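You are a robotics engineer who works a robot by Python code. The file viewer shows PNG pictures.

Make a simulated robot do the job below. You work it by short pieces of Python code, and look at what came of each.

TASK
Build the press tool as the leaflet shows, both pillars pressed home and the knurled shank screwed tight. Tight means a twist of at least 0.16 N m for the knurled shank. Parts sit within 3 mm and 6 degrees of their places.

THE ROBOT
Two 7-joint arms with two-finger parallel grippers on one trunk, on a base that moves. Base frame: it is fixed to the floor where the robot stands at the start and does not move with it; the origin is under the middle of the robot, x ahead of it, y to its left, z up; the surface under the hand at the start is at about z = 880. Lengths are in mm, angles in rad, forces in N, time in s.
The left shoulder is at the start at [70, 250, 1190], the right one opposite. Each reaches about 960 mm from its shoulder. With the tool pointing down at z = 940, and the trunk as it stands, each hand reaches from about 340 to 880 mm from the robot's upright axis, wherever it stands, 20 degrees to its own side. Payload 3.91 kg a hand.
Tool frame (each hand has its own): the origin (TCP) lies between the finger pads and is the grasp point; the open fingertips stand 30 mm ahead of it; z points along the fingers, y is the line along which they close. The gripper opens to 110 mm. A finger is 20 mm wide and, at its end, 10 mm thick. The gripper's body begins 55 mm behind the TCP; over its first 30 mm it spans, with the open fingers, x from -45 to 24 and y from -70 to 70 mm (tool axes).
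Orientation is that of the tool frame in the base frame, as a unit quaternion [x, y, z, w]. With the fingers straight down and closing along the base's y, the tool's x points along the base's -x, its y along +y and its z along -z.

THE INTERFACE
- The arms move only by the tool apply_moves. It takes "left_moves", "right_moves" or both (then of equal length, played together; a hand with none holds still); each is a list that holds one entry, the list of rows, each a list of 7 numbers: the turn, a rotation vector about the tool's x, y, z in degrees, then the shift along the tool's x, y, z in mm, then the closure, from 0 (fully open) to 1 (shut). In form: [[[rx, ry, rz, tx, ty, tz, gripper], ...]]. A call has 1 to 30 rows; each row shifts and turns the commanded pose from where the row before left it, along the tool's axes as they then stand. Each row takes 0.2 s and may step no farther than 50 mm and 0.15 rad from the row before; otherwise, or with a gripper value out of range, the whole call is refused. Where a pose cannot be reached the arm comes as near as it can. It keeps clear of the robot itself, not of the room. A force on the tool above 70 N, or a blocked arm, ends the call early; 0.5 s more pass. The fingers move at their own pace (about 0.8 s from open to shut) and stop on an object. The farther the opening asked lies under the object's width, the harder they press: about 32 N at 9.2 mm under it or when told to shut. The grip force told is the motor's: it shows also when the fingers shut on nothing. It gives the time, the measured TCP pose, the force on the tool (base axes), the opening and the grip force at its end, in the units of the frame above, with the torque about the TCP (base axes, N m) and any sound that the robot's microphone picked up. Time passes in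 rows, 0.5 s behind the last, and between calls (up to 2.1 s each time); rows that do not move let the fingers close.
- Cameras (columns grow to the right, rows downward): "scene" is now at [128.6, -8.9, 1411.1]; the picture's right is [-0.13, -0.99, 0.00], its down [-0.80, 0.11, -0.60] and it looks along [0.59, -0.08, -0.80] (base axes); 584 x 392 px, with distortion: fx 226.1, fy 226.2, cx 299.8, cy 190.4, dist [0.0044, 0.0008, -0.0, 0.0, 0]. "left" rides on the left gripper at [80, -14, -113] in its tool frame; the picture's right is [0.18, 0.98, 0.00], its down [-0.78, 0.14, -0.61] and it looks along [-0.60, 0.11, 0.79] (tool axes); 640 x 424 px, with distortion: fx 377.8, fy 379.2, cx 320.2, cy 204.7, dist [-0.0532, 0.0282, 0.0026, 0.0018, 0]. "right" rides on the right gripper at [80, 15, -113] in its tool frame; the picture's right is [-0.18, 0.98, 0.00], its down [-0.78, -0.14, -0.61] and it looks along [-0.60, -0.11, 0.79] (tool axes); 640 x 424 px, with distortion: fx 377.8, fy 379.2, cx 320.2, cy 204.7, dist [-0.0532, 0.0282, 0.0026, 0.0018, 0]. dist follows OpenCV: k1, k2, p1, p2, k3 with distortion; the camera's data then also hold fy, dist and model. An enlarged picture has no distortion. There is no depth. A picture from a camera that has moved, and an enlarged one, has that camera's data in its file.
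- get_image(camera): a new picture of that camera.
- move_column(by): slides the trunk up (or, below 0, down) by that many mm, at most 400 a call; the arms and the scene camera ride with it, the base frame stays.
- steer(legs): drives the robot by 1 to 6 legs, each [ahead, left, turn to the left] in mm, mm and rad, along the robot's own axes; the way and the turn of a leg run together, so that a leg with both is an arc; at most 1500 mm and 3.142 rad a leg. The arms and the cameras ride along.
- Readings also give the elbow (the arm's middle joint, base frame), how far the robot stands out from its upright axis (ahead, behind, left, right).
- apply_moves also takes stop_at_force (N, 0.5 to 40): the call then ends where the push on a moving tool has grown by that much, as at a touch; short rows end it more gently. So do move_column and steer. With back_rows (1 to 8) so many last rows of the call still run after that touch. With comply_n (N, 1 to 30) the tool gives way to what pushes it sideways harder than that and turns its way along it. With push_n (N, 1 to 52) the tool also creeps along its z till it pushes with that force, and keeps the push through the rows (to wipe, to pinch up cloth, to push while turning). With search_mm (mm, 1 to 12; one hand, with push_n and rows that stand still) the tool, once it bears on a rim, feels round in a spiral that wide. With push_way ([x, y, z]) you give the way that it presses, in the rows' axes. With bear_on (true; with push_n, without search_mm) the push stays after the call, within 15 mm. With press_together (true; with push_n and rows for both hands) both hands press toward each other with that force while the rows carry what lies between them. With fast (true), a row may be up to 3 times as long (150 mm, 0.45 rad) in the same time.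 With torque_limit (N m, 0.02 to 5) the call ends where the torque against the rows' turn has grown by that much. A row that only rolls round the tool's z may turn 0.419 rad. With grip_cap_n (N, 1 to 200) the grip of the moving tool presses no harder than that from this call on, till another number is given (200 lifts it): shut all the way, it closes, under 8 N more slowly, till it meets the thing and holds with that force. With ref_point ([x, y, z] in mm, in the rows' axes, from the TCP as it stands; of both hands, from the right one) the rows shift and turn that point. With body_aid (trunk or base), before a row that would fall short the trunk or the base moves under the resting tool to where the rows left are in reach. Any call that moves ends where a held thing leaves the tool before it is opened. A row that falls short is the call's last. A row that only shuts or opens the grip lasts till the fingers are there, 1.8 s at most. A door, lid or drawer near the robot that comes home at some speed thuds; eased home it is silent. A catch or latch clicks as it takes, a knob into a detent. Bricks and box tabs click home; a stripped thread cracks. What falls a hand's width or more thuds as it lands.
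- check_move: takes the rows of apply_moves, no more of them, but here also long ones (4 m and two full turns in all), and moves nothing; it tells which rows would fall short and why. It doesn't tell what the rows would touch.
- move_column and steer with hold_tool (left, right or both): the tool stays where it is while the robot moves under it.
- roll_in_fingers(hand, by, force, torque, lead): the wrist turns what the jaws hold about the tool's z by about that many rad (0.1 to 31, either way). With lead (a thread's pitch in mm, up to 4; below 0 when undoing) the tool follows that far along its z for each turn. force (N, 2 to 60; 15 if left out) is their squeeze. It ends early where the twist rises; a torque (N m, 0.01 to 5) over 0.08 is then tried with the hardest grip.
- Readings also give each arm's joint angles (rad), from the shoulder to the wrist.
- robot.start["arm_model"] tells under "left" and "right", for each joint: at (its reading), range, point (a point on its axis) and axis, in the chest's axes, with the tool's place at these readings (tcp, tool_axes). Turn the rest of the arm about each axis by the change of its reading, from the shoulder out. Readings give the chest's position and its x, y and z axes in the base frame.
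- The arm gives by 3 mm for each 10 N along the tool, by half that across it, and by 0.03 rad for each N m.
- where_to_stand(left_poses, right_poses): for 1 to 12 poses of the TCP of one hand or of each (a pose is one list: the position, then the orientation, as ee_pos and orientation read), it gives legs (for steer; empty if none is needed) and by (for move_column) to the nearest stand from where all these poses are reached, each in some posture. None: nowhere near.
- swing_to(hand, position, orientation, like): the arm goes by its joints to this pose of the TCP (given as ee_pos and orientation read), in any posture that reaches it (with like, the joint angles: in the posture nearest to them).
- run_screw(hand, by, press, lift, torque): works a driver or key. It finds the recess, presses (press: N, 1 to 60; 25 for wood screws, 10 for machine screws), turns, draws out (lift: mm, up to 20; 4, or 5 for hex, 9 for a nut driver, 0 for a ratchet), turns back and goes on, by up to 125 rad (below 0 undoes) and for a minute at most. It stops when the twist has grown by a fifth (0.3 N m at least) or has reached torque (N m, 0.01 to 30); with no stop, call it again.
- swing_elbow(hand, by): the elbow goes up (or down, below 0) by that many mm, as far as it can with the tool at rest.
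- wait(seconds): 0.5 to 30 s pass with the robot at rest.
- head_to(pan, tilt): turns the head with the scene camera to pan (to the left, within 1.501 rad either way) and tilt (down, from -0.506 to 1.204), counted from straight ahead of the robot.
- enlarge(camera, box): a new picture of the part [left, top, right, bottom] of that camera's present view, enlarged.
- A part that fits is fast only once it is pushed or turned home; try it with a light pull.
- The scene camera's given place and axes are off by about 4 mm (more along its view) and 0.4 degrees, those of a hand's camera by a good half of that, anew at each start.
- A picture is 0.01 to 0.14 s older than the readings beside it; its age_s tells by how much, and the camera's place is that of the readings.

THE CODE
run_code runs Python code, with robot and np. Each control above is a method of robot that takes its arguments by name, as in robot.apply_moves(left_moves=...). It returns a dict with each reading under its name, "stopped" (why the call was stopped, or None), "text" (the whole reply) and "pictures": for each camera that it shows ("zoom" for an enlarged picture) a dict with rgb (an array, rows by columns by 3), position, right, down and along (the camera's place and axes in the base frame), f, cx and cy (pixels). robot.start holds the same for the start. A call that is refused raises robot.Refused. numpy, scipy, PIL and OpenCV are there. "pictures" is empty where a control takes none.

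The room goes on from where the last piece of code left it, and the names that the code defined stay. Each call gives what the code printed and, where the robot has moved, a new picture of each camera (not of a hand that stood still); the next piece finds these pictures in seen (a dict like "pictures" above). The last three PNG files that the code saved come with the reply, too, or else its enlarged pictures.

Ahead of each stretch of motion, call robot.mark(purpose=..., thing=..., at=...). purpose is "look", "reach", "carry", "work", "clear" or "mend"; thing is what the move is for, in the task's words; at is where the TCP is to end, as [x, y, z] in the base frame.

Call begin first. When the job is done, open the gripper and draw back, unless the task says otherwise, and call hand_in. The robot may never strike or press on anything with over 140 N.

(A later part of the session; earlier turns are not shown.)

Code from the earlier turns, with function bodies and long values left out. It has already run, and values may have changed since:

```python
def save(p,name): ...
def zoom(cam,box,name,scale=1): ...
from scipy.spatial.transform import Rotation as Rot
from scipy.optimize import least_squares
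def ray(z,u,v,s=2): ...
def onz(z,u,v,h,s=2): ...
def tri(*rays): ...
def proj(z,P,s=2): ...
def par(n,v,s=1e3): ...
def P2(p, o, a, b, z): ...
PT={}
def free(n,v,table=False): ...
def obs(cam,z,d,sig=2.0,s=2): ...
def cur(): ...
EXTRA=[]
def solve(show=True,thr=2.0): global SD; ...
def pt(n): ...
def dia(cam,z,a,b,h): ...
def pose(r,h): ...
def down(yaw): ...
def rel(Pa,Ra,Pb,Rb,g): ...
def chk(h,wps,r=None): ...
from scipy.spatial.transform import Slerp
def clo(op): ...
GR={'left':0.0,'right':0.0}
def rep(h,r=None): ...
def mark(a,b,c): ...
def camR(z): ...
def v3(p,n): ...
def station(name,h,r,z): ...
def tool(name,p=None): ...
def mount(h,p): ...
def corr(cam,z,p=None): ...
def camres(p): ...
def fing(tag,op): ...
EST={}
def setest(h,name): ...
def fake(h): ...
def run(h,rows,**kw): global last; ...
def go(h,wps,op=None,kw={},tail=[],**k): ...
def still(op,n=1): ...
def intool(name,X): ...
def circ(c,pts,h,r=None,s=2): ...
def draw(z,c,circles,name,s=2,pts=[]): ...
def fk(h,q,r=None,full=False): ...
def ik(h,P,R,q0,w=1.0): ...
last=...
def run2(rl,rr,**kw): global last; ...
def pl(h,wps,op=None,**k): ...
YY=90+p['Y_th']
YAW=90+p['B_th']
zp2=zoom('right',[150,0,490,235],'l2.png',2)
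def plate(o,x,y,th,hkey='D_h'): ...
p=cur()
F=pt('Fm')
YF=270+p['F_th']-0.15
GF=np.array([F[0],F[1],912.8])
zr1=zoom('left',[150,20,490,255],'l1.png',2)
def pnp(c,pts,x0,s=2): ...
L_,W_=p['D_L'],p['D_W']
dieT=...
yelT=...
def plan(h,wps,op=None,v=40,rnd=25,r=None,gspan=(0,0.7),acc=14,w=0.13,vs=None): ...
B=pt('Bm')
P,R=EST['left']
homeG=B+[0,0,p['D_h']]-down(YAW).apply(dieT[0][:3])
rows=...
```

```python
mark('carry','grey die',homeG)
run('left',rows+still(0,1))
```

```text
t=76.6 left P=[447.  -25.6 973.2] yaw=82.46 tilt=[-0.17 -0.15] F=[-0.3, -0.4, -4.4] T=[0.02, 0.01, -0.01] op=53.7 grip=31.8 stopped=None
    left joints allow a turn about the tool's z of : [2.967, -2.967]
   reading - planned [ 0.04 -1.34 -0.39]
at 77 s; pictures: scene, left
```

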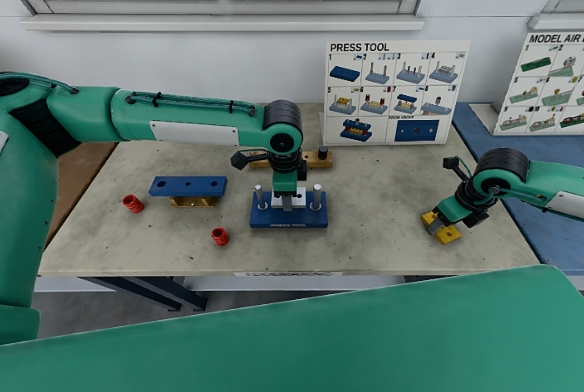

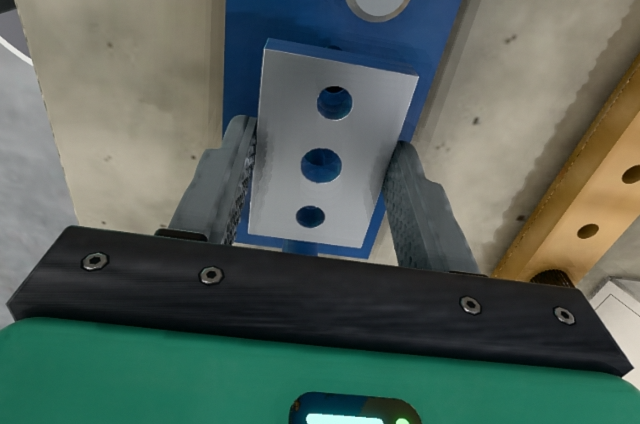

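```python
rS=last
zs1=zoom('left',[110,0,530,270],'l1.png',2)
zs2=zoom('left',[150,20,490,255],'l2.png',2)
zs3=zoom('scene',[240,170,337,235],'l3.png',2)
```

```text
at 77 s; pictures: l1.png, l2.png, l3.png
```

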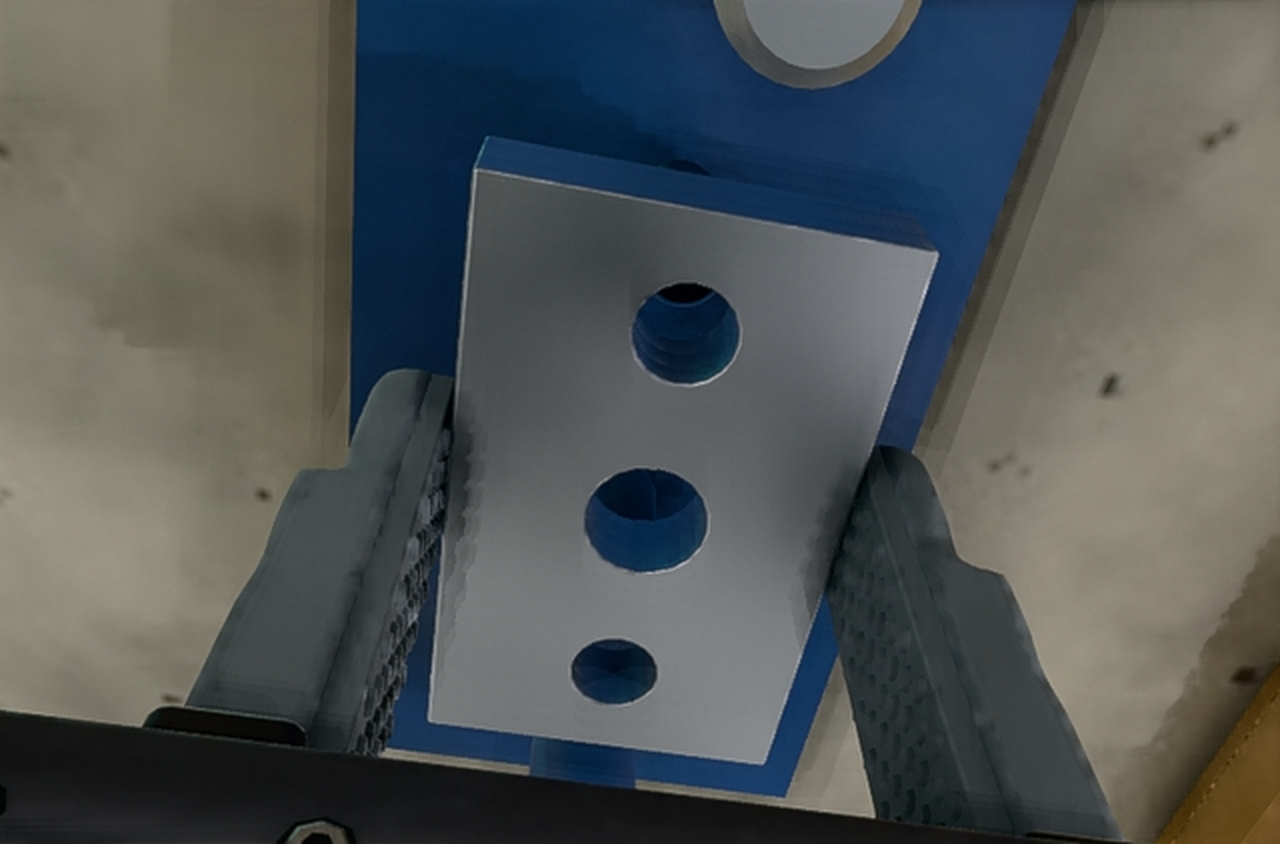

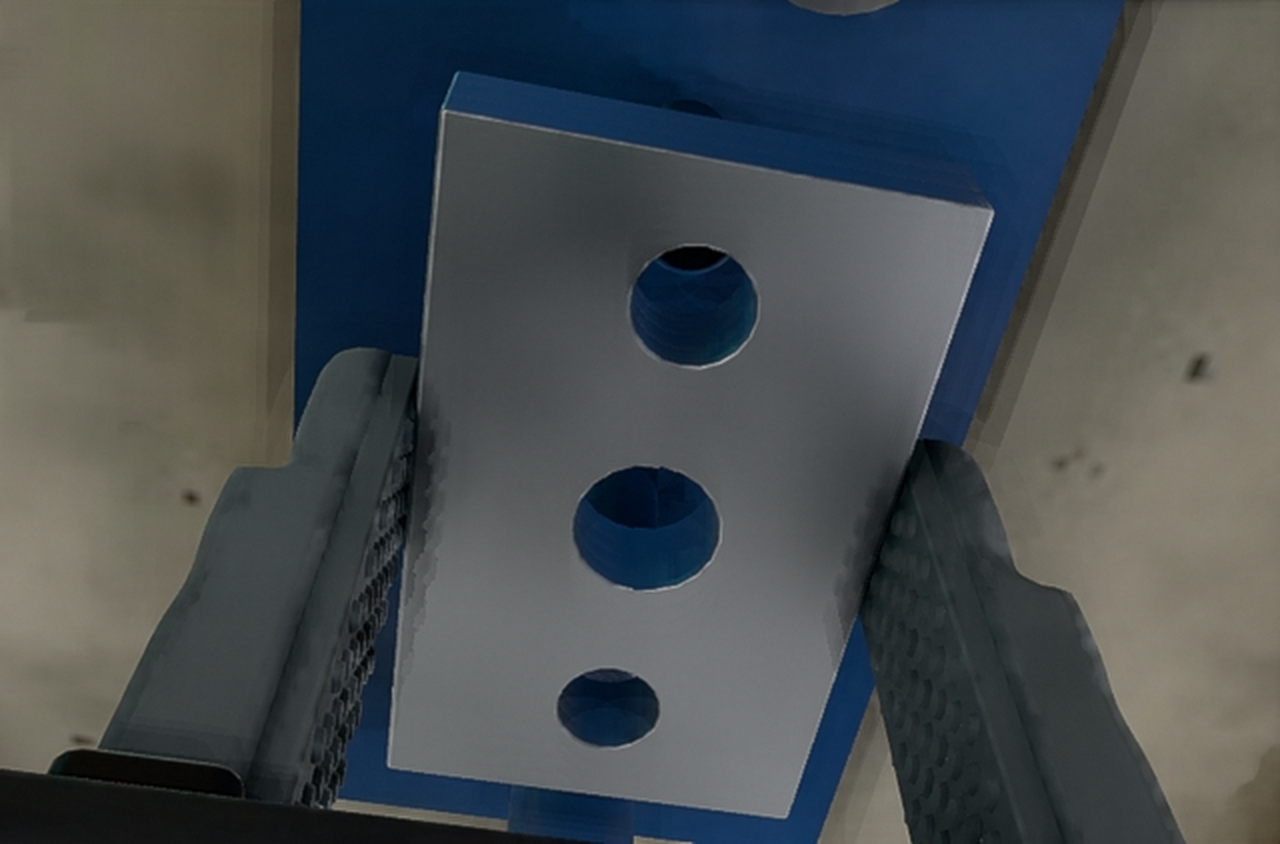

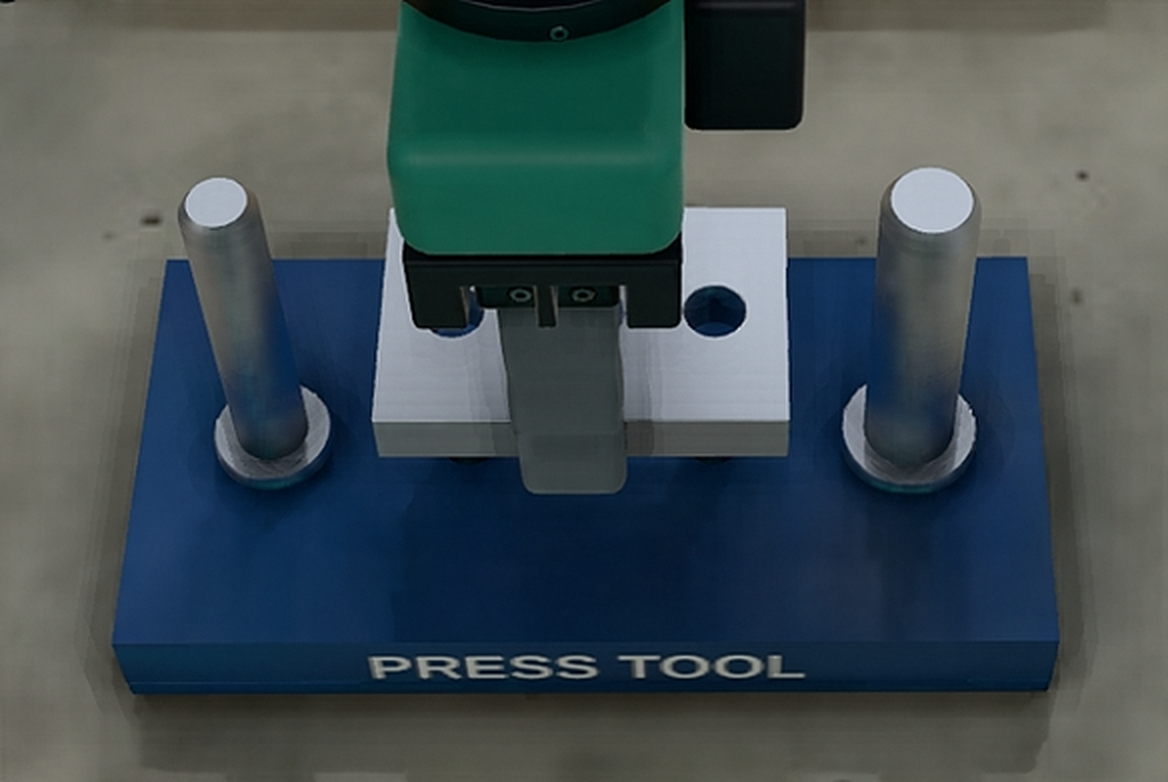

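```python
def nz(z): return {k:v for k,v in z.items() if k!='rgb'}
def online(cam,z,a,b,pts,sig=2):
    z=nz(z)
    def f(p):
        c=corr(cam,z,p);A=PT[a](p);B=PT[b](p);u=proj(c,A*0.7+B*0.3);v=proj(c,A*0.3+B*0.7);d=(v-u)/np.linalg.norm(v-u)
        return [((q[0]-u[0])*d[1]-(q[1]-u[1])*d[0])/sig for q in pts]
    EXTRA.append(f);return f
def oncirc(cam,z,a,r,pts,sig=0.1):
    z=nz(z)
    def f(p):
        c=corr(cam,z,p);A=PT[a](p);rr=p[r] if isinstance(r,str) else r
        return [(np.linalg.norm(onz(c,u,v,A[2])-A)-rr)/sig for u,v in pts]
    EXTRA.append(f);return f
station('LS','left',rS,zs1)
obs('LS',zs1,dict(BBR=(784,797),spC=(1110,385)),2)
par('rtop',5.9,0.2)
f1=online('LS',zs1,'BFL','BFR',[(356,10),(350,420)]);f2=online('LS',zs1,'BBL','BBR',[(1074,6),(916,446)])
f3=oncirc('LS',zs1,'PLt','rtop',[(744,2),(765,45),(815,69),(870,50),(903,2)])
solve(False);p=cur();print(np.array(f1(p)),np.array(f2(p)),np.array(f3(p)),p['rtop'])
dieT=pnp(corr('tleft',zs2),[((L_,-W_,0),(441,110)),((L_,W_,0),(995,211)),((-L_,W_,0),(789,818)),((-L_,-W_,0),(388,767)),((27,0,0),(694,306)),((0,0,0),(647,528)),((-27,0,0),(609,708))],[0,0,19,0,0,0]);print(dieT)
print(tool('LS')[0],EST['left'][0],np.degrees(tool('LS')[1].as_matrix()[:2,2]),intool('LS',pt('DLt')),intool('LS',pt('DRt')),intool('LS',pt('BdL')),intool('LS',pt('BdR')))
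c=corr('LS',zs2);draw(zs2,c,[(pt('DLt'),4.7),(pt('BdL'),6),(pt('DRt'),4.7)],'l1.png')
```

```text
rms 0.3873778083437581
[-0.44  0.29] [-0.12  1.43] [ 0.01 -0.09  0.12  0.3  -0.33] 5.903892859736202
(array([-1.11,  0.05, 18.68, -0.01,  0.37, -0.02]), np.float64(1.5))
[446.69 -24.51 973.41] [446.96 -24.26 973.59] [-0.1 -0.3] [26.23  0.24 40.  ] [-27.75   0.18  40.29] [26.4   0.27 69.69] [-27.58   0.21  69.98]
at 77 s; pictures: l1.png
```

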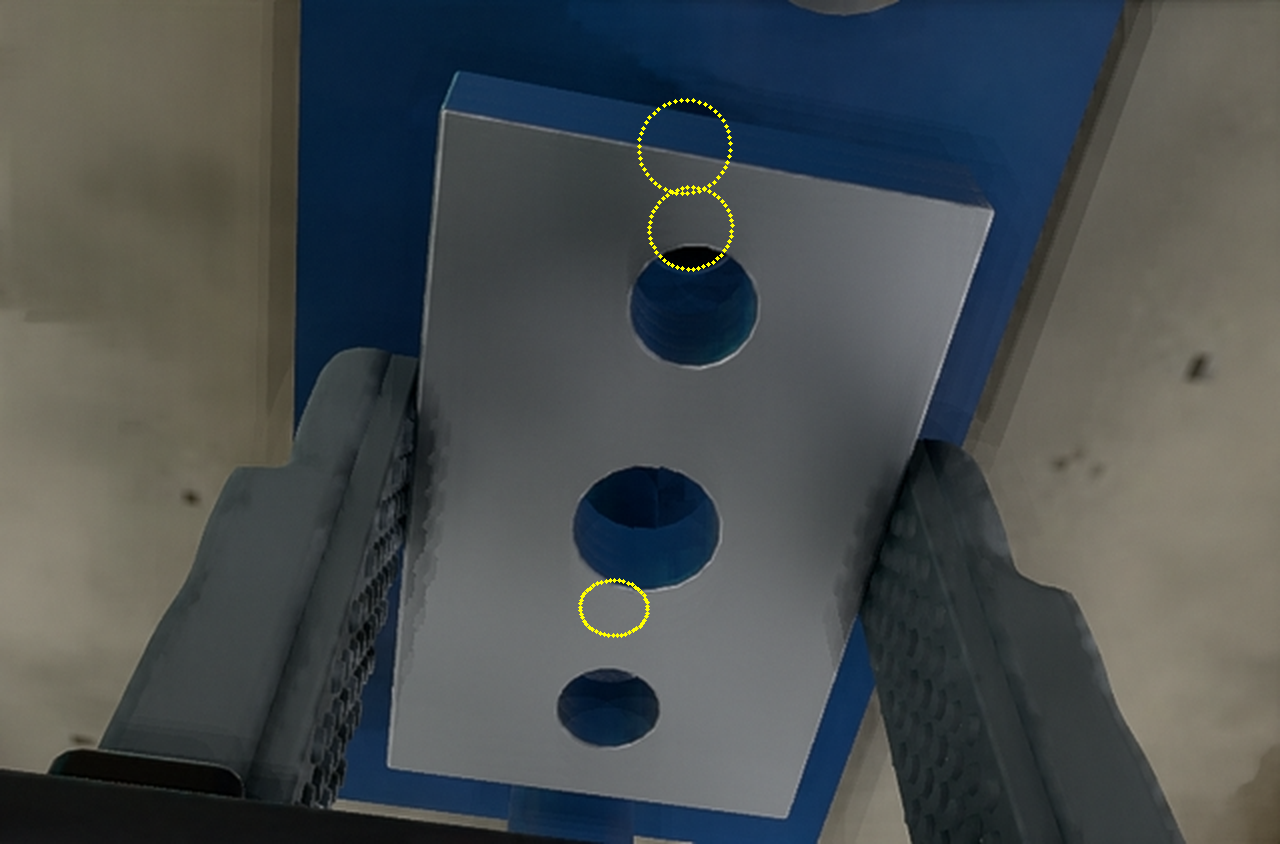

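```python
mark('carry','grey die',homeG)
run('left',[[0,0,0,0.05,0,4,1]]+[[0,0,0,0,0,4.8,1]]*8,stop_at_force=10)
```

```text
t=79.2 left P=[445.7 -24.6 936.1] yaw=82.46 tilt=[-0.02 -0.32] F=[0.7, -1.3, -4.1] T=[-0.07, -0.02, -0.01] op=53.7 grip=31.2 stopped=stopped in row 9 (left hand): the force on the tool changed by as much as was asked; the commanded pose now lies on the row's line, as far along as the tool got
    left joints allow a turn about the tool's z of : [2.967, -2.967]
    stopped in row 9 (left hand) : the force on the tool changed by as much as was asked; the commanded pose now lies on the row's line, as far along as the tool got
   reading - planned [-1.27 -0.39  4.91]
at 79 s; pictures: scene, left
```

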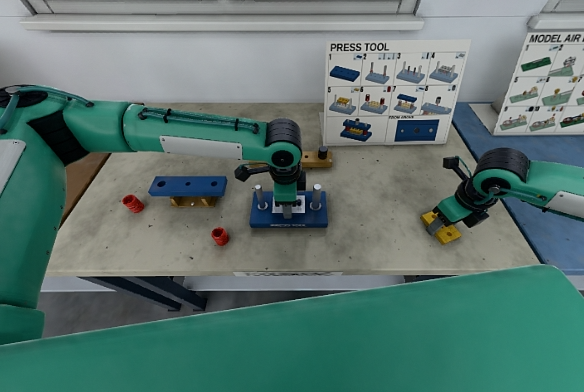

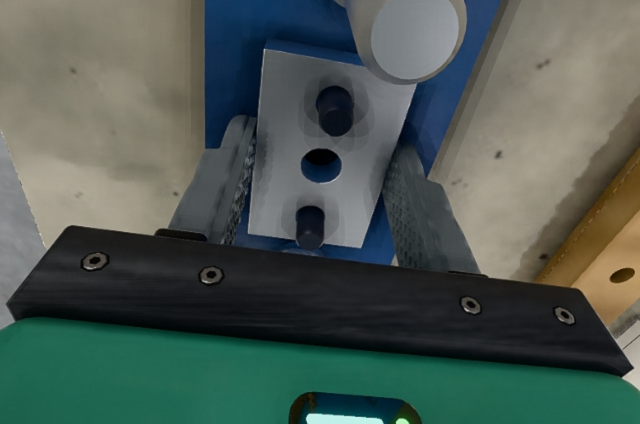

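```python
EST['left']=(np.array([446.8,-24.4,936.0]),down(YAW));P,R=EST['left']
s1=pt('sp1');GS1=np.array([s1[0],s1[1],931.0])
mark('clear','grey die',[P[0],P[1],1040])
run('left',still(72,1))
EST['right']=(pt('Ym')-down(YY).apply(yelT[0][:3]),down(YY));print(EST['right'][0])
Pr=EST['right'][0]
homeY=B+[0,0,p['D_h']+p['Y_h']]-down(YAW).apply(yelT[0][:3]);print(homeY)
rl=pl('left',[([P[0],P[1],1060],YAW),([GS1[0]-10,GS1[1]-70,1040],YAW),(GS1+[0,0,45],YAW)],60,v=44,vs=[32,44,26],rnd=[35,55],gspan=(0.4,0.8))
rr=pl('right',[(Pr+[0,0,50],YY),([385,-250,1066],YY+28),([homeY[0],homeY[1],1068],YAW),(homeY+[0,0,25],YAW)],v=40,vs=[26,40,38,18],rnd=[25,60,22],w=0.14)
def track(h,rows):
    P,R=EST[h];o=[]
    for x in rows: P=P+R.apply(x[3:6]);R=R*Rot.from_rotvec(np.radians(x[:3]));o.append(P)
    return np.array(o)
a=track('left',rl);b=track('right',rr);n=min(len(a),len(b));print(len(a),len(b),(a[:n,1]-b[:n,1]).round(0))
mark('carry','yellow plate',homeY)
run2(rl,rr+still(0,1))
```

```text
t=79.8 left P=[446.  -23.2 936.7] yaw=82.30 tilt=[0.01 0.16] F=[-0.8, -0.3, 0.4] T=[0.02, -0.01, 0.0] op=72.1 grip=0.2 stopped=None
    left_mean force : [0.2, -0.44, -0.99]
    right_mean force : [-0.48, -0.14, 0.53]
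    left joints allow a turn about the tool's z of : [2.967, -2.967]
   reading - planned [-0.8  1.2  0.7]
[ 341.54 -409.46  910.59]
[446.65 -26.55 947.35]
19 21 [385. 385. 378. 357. 335. 339. 348. 354. 360. 365. 370. 374. 371. 364. 370. 388. 401. 411. 415.]
t=85.1 left P=[513.8 389.2 975.8] yaw=82.13 tilt=[-0.01 -0.16] F=[-0.5, 0.5, 0.7] T=[0.0, 0.0, 0.0] op=60.9 grip=0.0 stopped=None
    left joints allow a turn about the tool's z of : [1.92, -3.84]
    right joints allow a turn about the tool's z of : [2.793, -3.142]
   reading - planned [ 0.23  0.56 -0.2 ]
t=85.1 right P=[450.8 -27.3 970.2] yaw=82.13 tilt=[ 0.15 -0.17] F=[0.2, -1.1, -4.2] T=[-0.01, 0.01, 0.0] op=53.8 grip=32.1 stopped=None
    left joints allow a turn about the tool's z of : [1.92, -3.84]
    right joints allow a turn about the tool's z of : [2.793, -3.142]
   reading - planned [ 4.15 -0.75 -2.15]
at 85 s; pictures: scene, right, left
```

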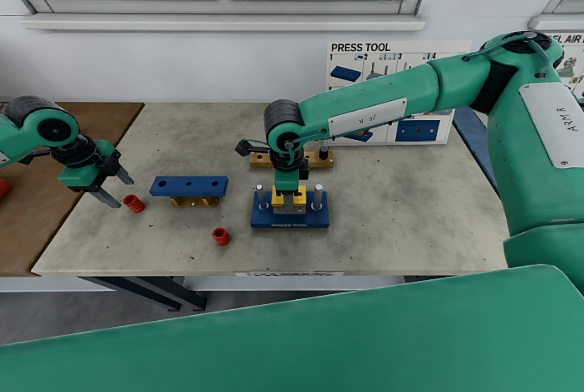

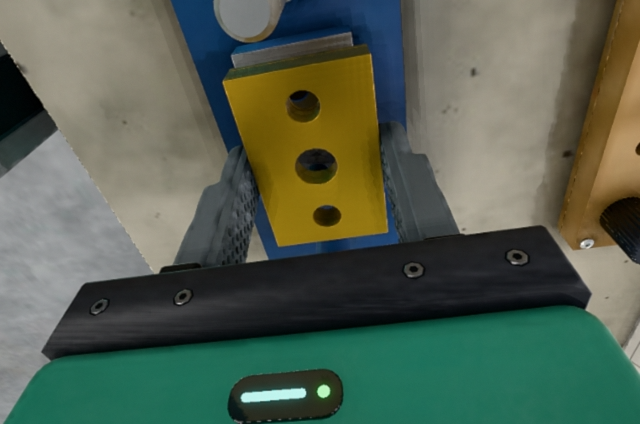

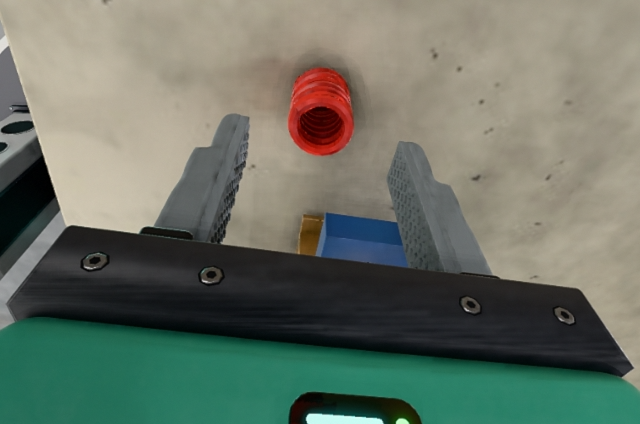

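```python
rT=last
zt1=zoom('right',[110,0,530,270],'l1.png',2)
zt2=zoom('left',[200,30,440,190],'l2.png',2)
zt3=zoom('left',[0,0,640,290],'l3.png',2)
```

```text
at 85 s; pictures: l1.png, l2.png, l3.png
```

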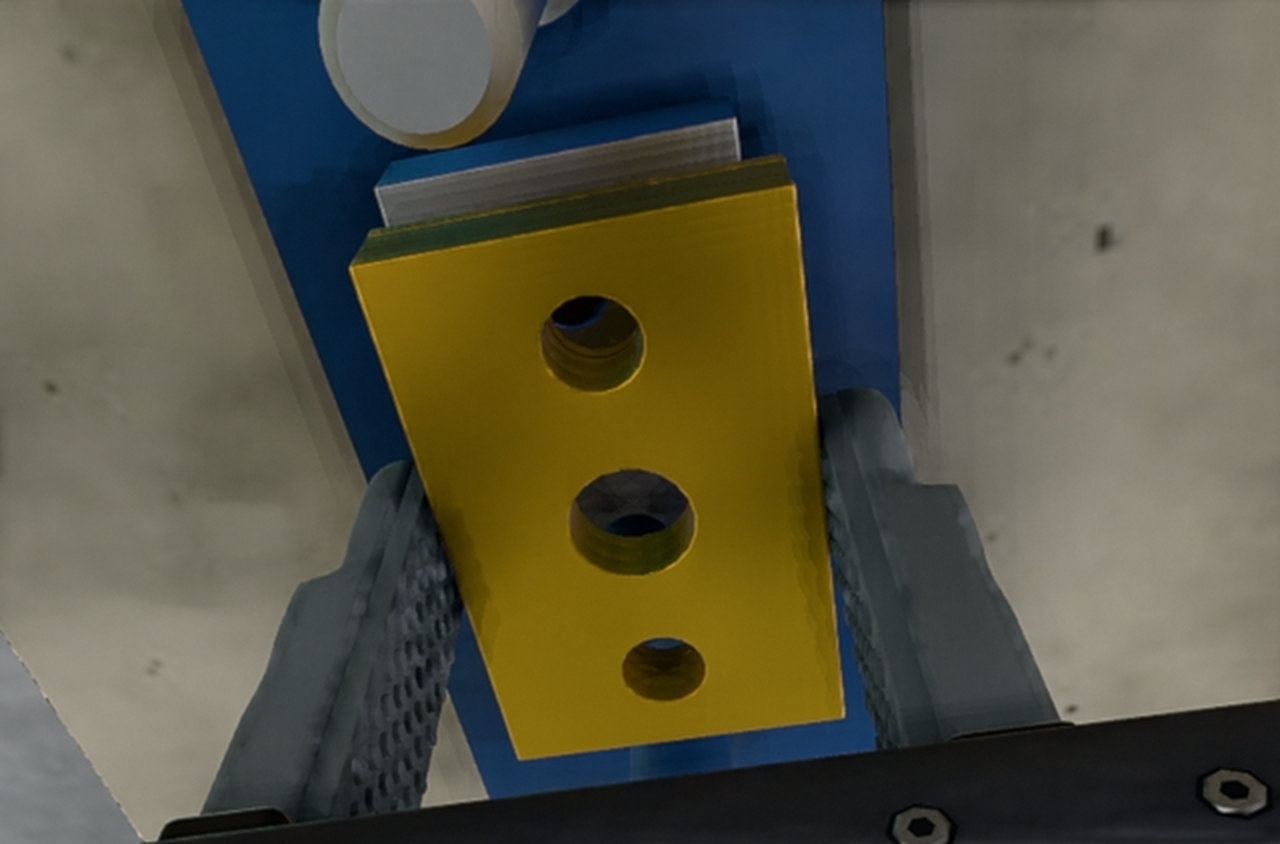

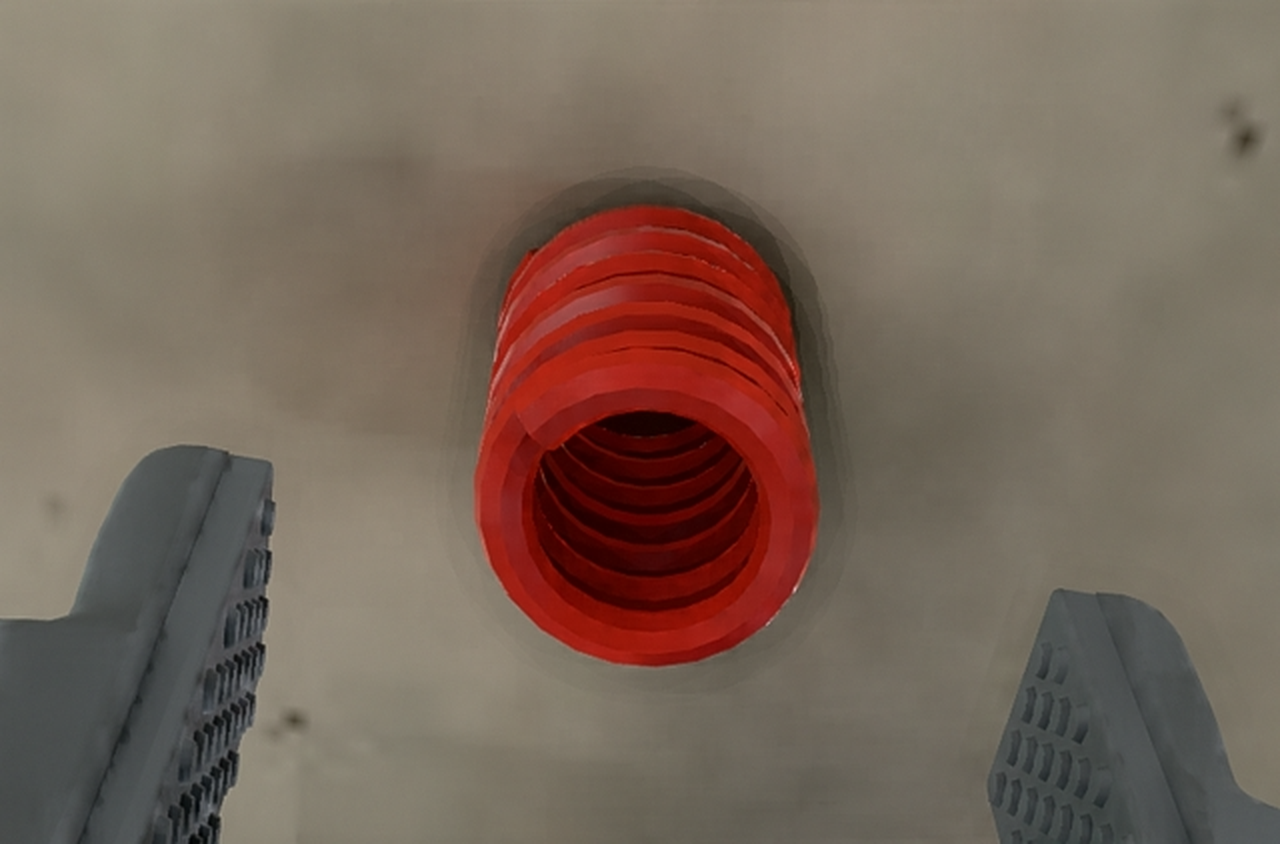

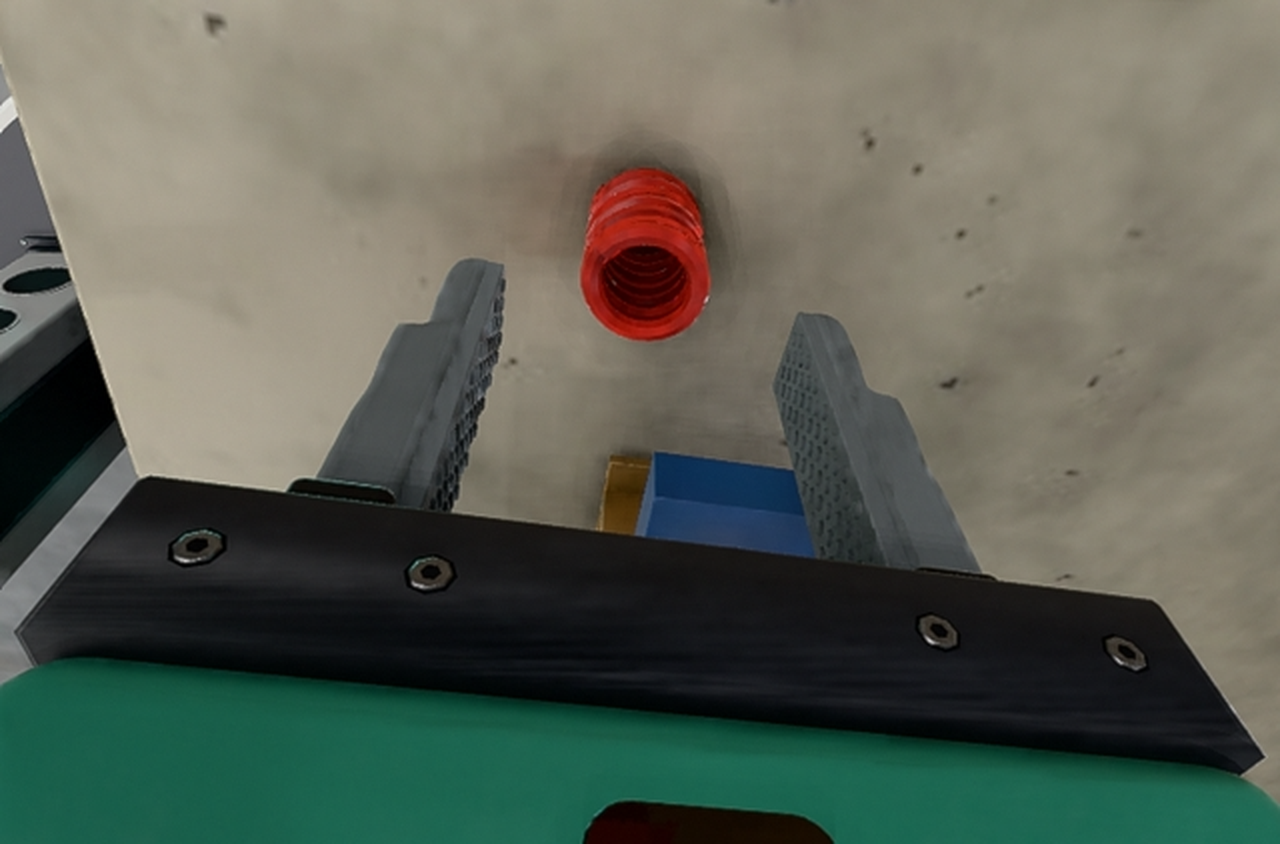

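```python
station('RT','right',rT,zt1);station('LT','left',rT,zt2)
par('G_a',0,0.4);par('G_b',0,0.4)
PT['GFL']=lambda p:P2(p,'B',p['D_L']+p['G_a'],-p['D_W']+p['G_b'],p['zt']+p['B_h']+p['D_h']);PT['GBL']=lambda p:P2(p,'B',p['D_L']+p['G_a'],p['D_W']+p['G_b'],p['zt']+p['B_h']+p['D_h'])
obs('RT',zt1,dict(spC=(1104,238),GFL=(375,188),GBL=(736,118)),2)
f1=online('RT',zt1,'BFL','BFR',[(185,4),(366,480)]);f2=online('RT',zt1,'BBL','BBR',[(884,4),(902,420)])
f3=oncirc('RT',zt1,'PLt','rtop',[(337,45),(362,106),(427,134),(475,108),(491,60),(472,4)])
obs('LT',zt2,dict(sp1=(646,521)),5);obs('LT',zt3,dict(TFLb=(654,452),TFL=(653,498)),3)
solve(False);p=cur();print(np.array(f1(p)),np.array(f2(p)),np.array(f3(p)),p['G_a'],p['G_b'])
yelT=pnp(corr('tright',zt1),[((L_,-W_,0),(349,267)),((L_,W_,0),(796,184)),((-L_,W_,0),(845,718)),((-L_,-W_,0),(519,760)),((27,0,0),(592.5,342)),((0,0,0),(632.5,522)),((-27,0,0),(664,669))],[0,0,19,0,0,0]);print(yelT)
print(tool('RT')[0],EST['right'][0],np.degrees(tool('RT')[1].as_matrix()[:2,2]),intool('RT',pt('DLt')),intool('RT',pt('DRt')))
print(tool('LT')[0],EST['left'][0],pt('sp1'),intool('LT',pt('sp1')))
ct=corr('tleft',zt2);hz=intool('LT',[0,0,0]+pt('sp1')*[1,1,0]+[0,0,p['zt']])[2]
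print('bottom',circ(ct,[(530,252),(590,216),(645,205),(710,217),(770,268)],hz-1.5,15.8),'top',circ(ct,[(474,500),(500,590),(570,645),(650,667),(740,645),(800,588),(819,510)],hz-41))
```

```text
rms 0.38743918182626796
[ 0.81 -0.18] [0.64 0.28] [-0.35  0.5  -0.1  -0.2   0.46 -0.38] 0.28880753371824086 -0.314603766493493
(array([ 1.54,  0.15, 16.71,  0.  ,  0.03, -0.02]), np.float64(1.4))
[450.56 -25.75 972.2 ] [446.65 -26.55 972.35] [ 0.07 -0.24] [26.84 -4.01 38.8 ] [-27.15  -3.83  39.02]
[513.89 389.99 975.98] [513.57 388.64 976.  ] [513.55 388.47 922.91] [-1.31 -0.16 53.08]
bottom (array([-1.75,  0.  ]), np.float64(0.36)) top (array([-1.74,  0.3 , 15.96]), np.float64(0.41))
at 85 s; pictures: none, as the robot has not moved
```

```python
EST['right']=tool('RT')
run('right',[[0,0,-0.1,-0.8,-2.2,1,1],[0,0,-0.07,-0.7,-1.7,2,1],[0,0,0,0,0,2.5,1],[0,0,0,0,0,3.5,1]]+[[0,0,0,0,0,4.2,1]]*5,stop_at_force=10)
```

```text
t=87.4 right P=[445.3 -27.4 949. ] yaw=82.13 tilt=[ 0.15 -0.17] F=[0.0, 0.6, -3.1] T=[-0.03, 0.02, -0.01] op=53.8 grip=32.1 stopped=stopped in row 9 (right hand): the force on the tool changed by as much as was asked; the commanded pose now lies on the row's line, as far along as the tool got
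    right joints allow a turn about the tool's z of : [2.793, -3.142]
    stopped in row 9 (right hand) : the force on the tool changed by as much as was asked; the commanded pose now lies on the row's line, as far along as the tool got
   reading - planned [-1.23 -0.57  6.8 ]
at 87 s; pictures: scene, right
```

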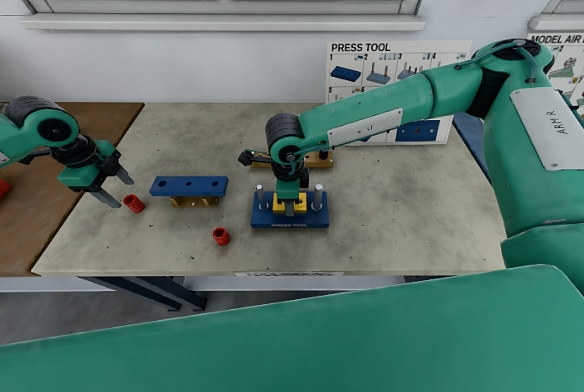

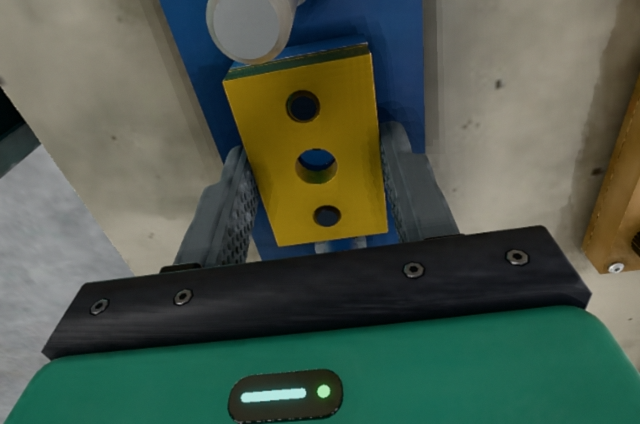

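```python
EST['right']=(np.array([446.4,-26.9,948.0]),down(YAW-0.2));P,R=EST['right']
EST['left']=(tool('LT')[0]*0.7+EST['left'][0]*0.3,down(YAW-0.1))
s1=pt('sp1');GS1=np.array([s1[0],s1[1]-0.3,931.0]);sh=pt('s');print(sh)
mark('clear','yellow plate',[P[0],P[1],1040])
run('right',still(72,1))
rr=pl('right',[([P[0],P[1],1050],YAW),([sh[0]-10,sh[1]+8,1035],YAW),([sh[0],sh[1],985],YAW)],52,v=42,vs=[30,42,22],rnd=[30,35],gspan=(0.4,0.8))
rl=pl('left',[(GS1,YAW)],50,v=10,acc=6)
print(len(rl),len(rr))
mark('reach','first spring',GS1)
run2(rl+still(50,2)+still(0,max(5,len(rr)-len(rl)-2)),rr)
```

```text
[ 616.48 -149.12  937.42]
t=88.0 right P=[445.1 -27.2 949.3] yaw=82.13 tilt=[ 0.06 -0.25] F=[0.1, 0.2, -0.7] T=[-0.01, -0.03, -0.01] op=71.6 grip=0.0 stopped=None
    left_mean force : [-0.15, 0.06, 0.21]
    right_mean force : [-0.04, 0.03, -0.94]
    right joints allow a turn about the tool's z of : [2.793, -3.142]
   reading - planned [-1.3 -0.3  1.3]
6 13
t=91.1 left P=[513.1 386.6 931.4] yaw=82.13 tilt=[ 0.15 -0.17] F=[0.3, 0.0, -1.2] T=[0.01, 0.04, 0.0] op=30.6 grip=32.0 stopped=None
    left joints allow a turn about the tool's z of : [1.92, -3.84]
    right joints allow a turn about the tool's z of : [3.316, -2.618]
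   reading - planned [-0.45 -1.57  0.4 ]
t=91.1 right P=[ 616.4 -149.1  984.4] yaw=82.55 tilt=[-0.42 -0.22] F=[0.0, 0.0, 0.4] T=[0.02, -0.02, 0.01] op=51.8 grip=0.0 stopped=None
    left joints allow a turn about the tool's z of : [1.92, -3.84]
    right joints allow a turn about the tool's z of : [3.316, -2.618]
   reading - planned [-0.08  0.02 -0.6 ]
at 91 s; pictures: scene, right, left
```

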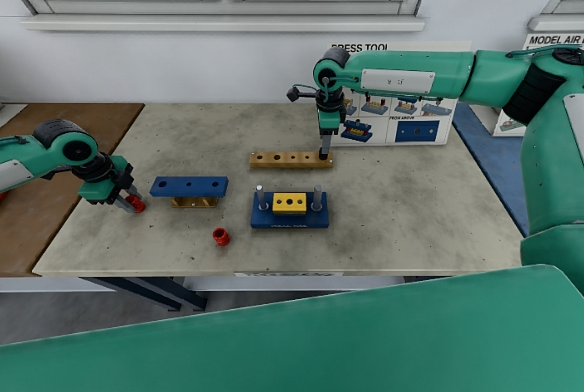

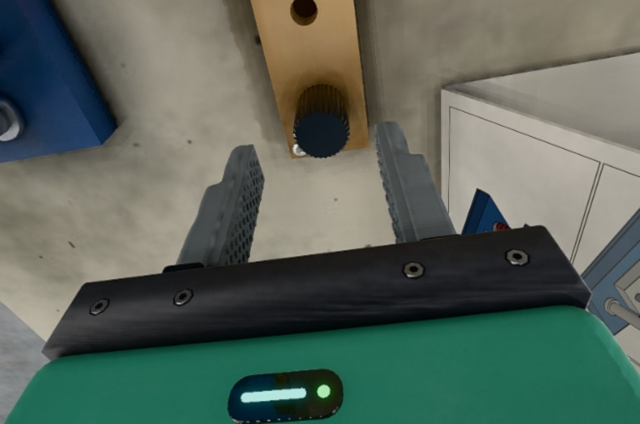

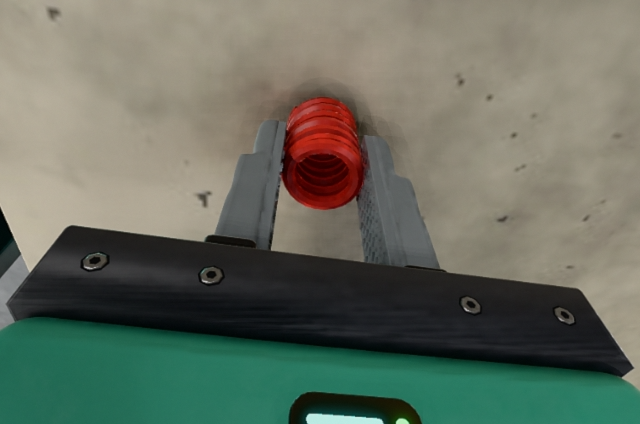

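```python
rU=last
zu1=zoom('left',[200,70,440,230],'l1.png',2)
zu2=zoom('right',[170,0,470,200],'l2.png',2)
zu3=zoom('scene',[240,170,337,235],'l3.png',2)
```

```text
at 91 s; pictures: l1.png, l2.png, l3.png
```

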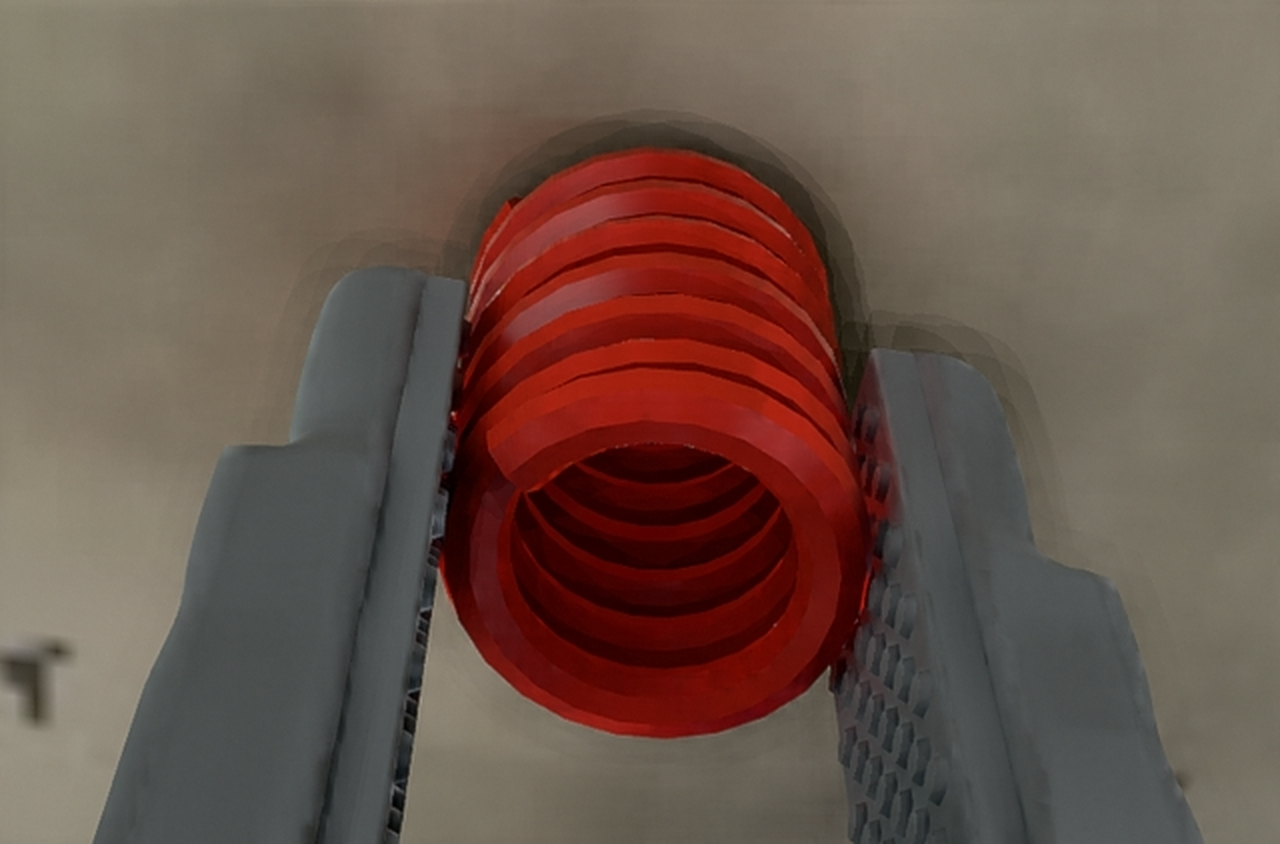

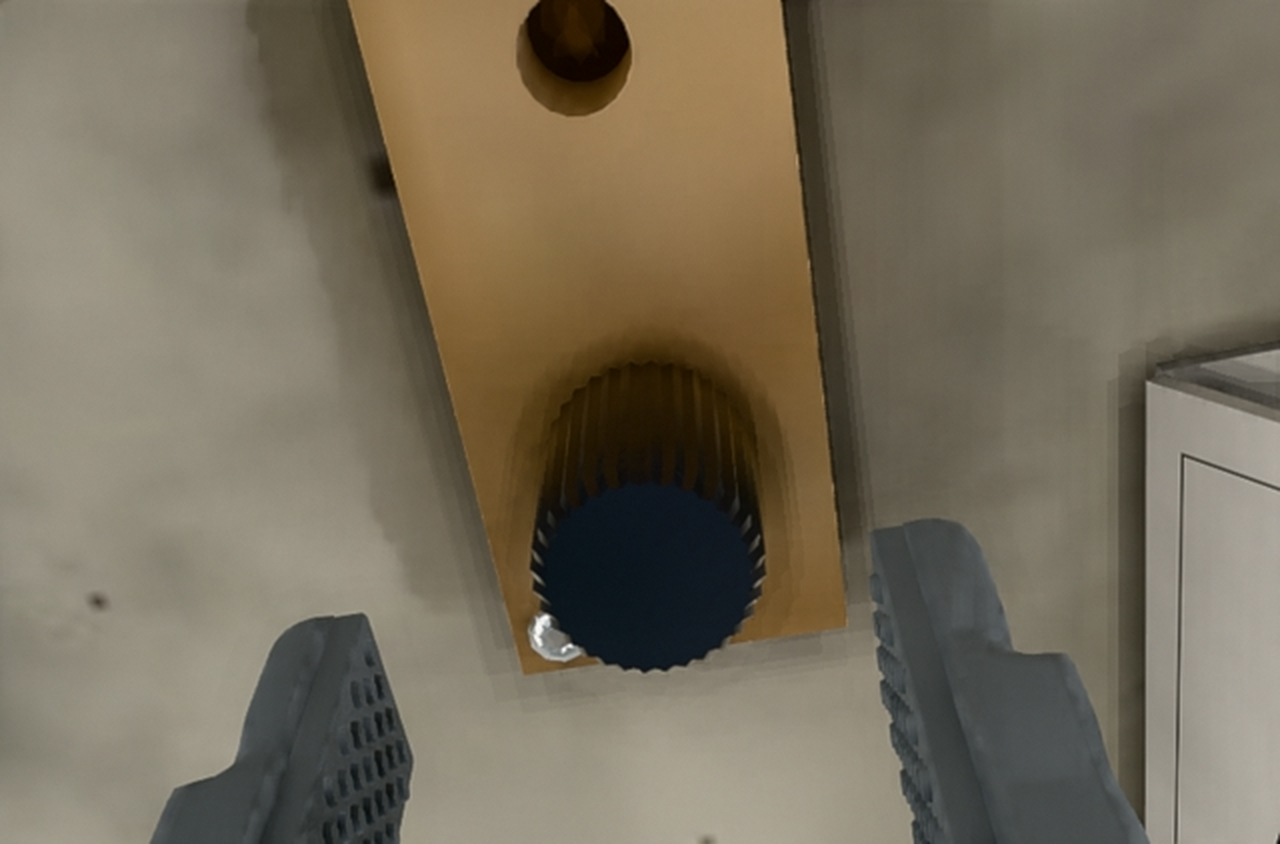

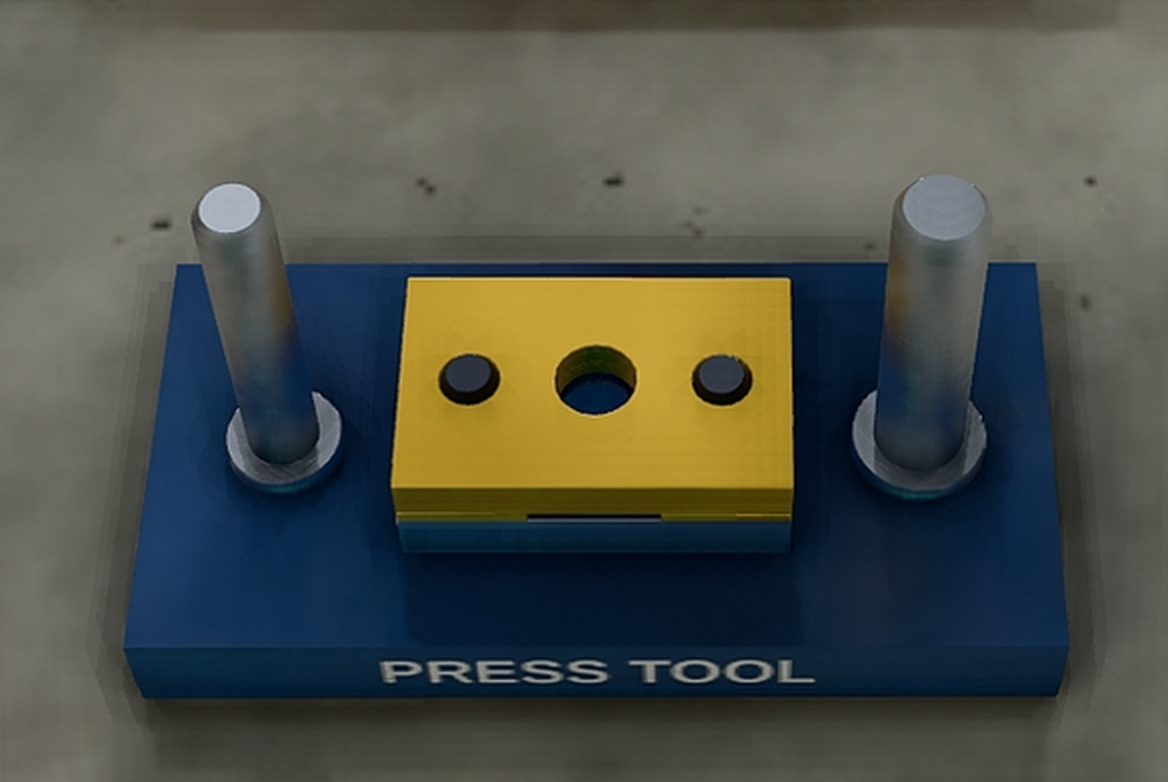

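```python
station('RU','right',rU,zu2)
PT['d2h']=lambda p:P2(p,'R',p['R_d2'],0,p['R_z'])
par('s_b',0,0.5);PT['s']=lambda p:P2(p,'R',p['R_s'],p['s_b'],p['Sz'])
obs('RU',zu2,dict(s=(649,574),RFR=(524,675),RBR=(847,627)),2.5);obs('RU',zu2,dict(d2h=(574,54)),4)
solve(False);p=cur()
print(tool('RU')[0],EST['right'][0],pt('s'),intool('RU',pt('s')))
ct=corr('tleft',zu1)
sb=circ(ct,[(515,200),(580,162),(655,148),(740,168),(810,232)],50.8-1.5,15.8);st=circ(ct,[(441,570),(480,660),(570,720),(665,739),(760,720),(830,668),(869,560)],9.8);print(sb,st)
def yawof(R): M=R.as_matrix();return np.degrees(np.arctan2(M[1,0],M[0,0]))
print(yawof(tool('LT')[1]),yawof(tool('LS')[1]),yawof(EST['left'][1]),YAW)
```

```text
rms 0.3869261206519474
[ 615.27 -148.08  985.19] [ 616.48 -149.12  985.  ] [ 616.84 -149.13  936.87] [-0.62  1.99 48.32]
(array([-0.27,  0.22]), np.float64(0.26)) (array([-0.82,  0.66, 15.66]), np.float64(0.33))
82.23565226852593 82.37387255941414 82.29835976218163 82.2983597621816
at 91 s; pictures: none, as the robot has not moved
```

```python
P,R=EST['left'];PR=pt('PRt');off=down(YAW).apply([-0.4,0.3,0])
hovS=np.array([PR[0],PR[1],PR[2]+50.8+8])-off;homeS=hovS.copy();homeS[2]=p['zt']+p['B_h']+5+50.8
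EST['right']=((tool('RU')[0]*0.75+EST['right'][0]*0.25),tool('RU')[1])
sh=pt('s');GS=np.array([sh[0],sh[1],941.5])
rl=pl('left',[(P+[0,0,95],YAW),([470,120,1085],YAW),(hovS+[0,0,28],YAW),(hovS,YAW)],v=42,vs=[30,42,40,16],rnd=[40,60,16])
rr=pl('right',[(GS+[0,0,15],YAW),(GS,YAW)],44,v=9,acc=6,rnd=12)
print(len(rl),len(rr),robot.check_move(left_moves=[rl])['text'])
mark('carry','first spring',homeS)
run2(rl+still(0,1),rr+still(44,2)+still(0,1))
```

```text
20 6 every row is in reach
t=95.9 left P=[ 434.7  -95.3 1051.4] yaw=82.13 tilt=[ 0.16 -0.01] F=[-0.3, 0.2, -0.7] T=[-0.01, -0.03, -0.02] op=30.6 grip=32.3 stopped=None
    left joints allow a turn about the tool's z of : [2.967, -3.665]
    right joints allow a turn about the tool's z of : [3.316, -2.618]
   reading - planned [-2.42 -0.78 -0.14]
t=95.9 right P=[ 618.5 -150.   941.7] yaw=82.30 tilt=[0.35 0.3 ] F=[-1.0, 1.4, 1.1] T=[0.04, -0.06, -0.02] op=27.4 grip=32.3 stopped=None
    left joints allow a turn about the tool's z of : [2.967, -3.665]
    right joints allow a turn about the tool's z of : [3.316, -2.618]
   reading - planned [ 1.66 -0.87  0.2 ]
at 96 s; pictures: scene, right, left
```

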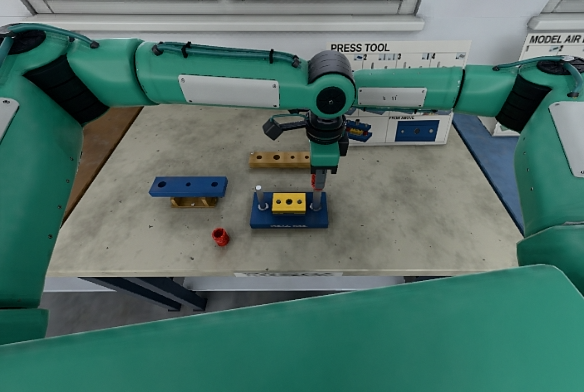

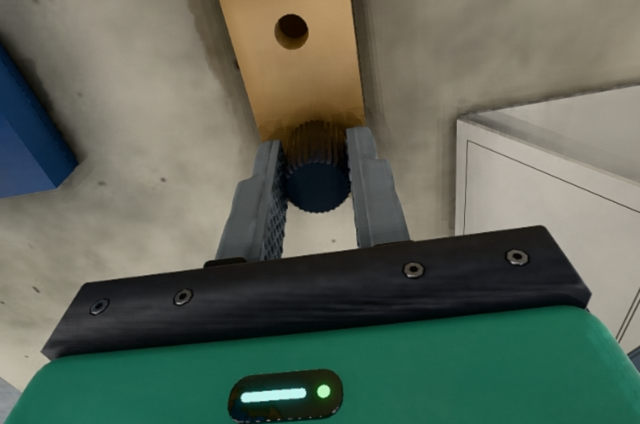

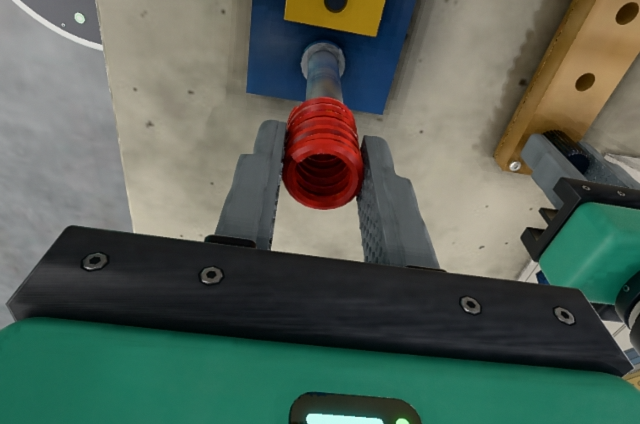

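```python
rV=last
zv1=zoom('left',[150,0,490,235],'l1.png',2)
zv2=zoom('right',[200,70,440,230],'l2.png',2)
zv3=zoom('scene',[240,150,350,235],'l3.png',2)
```

```text
at 96 s; pictures: l1.png, l2.png, l3.png
```

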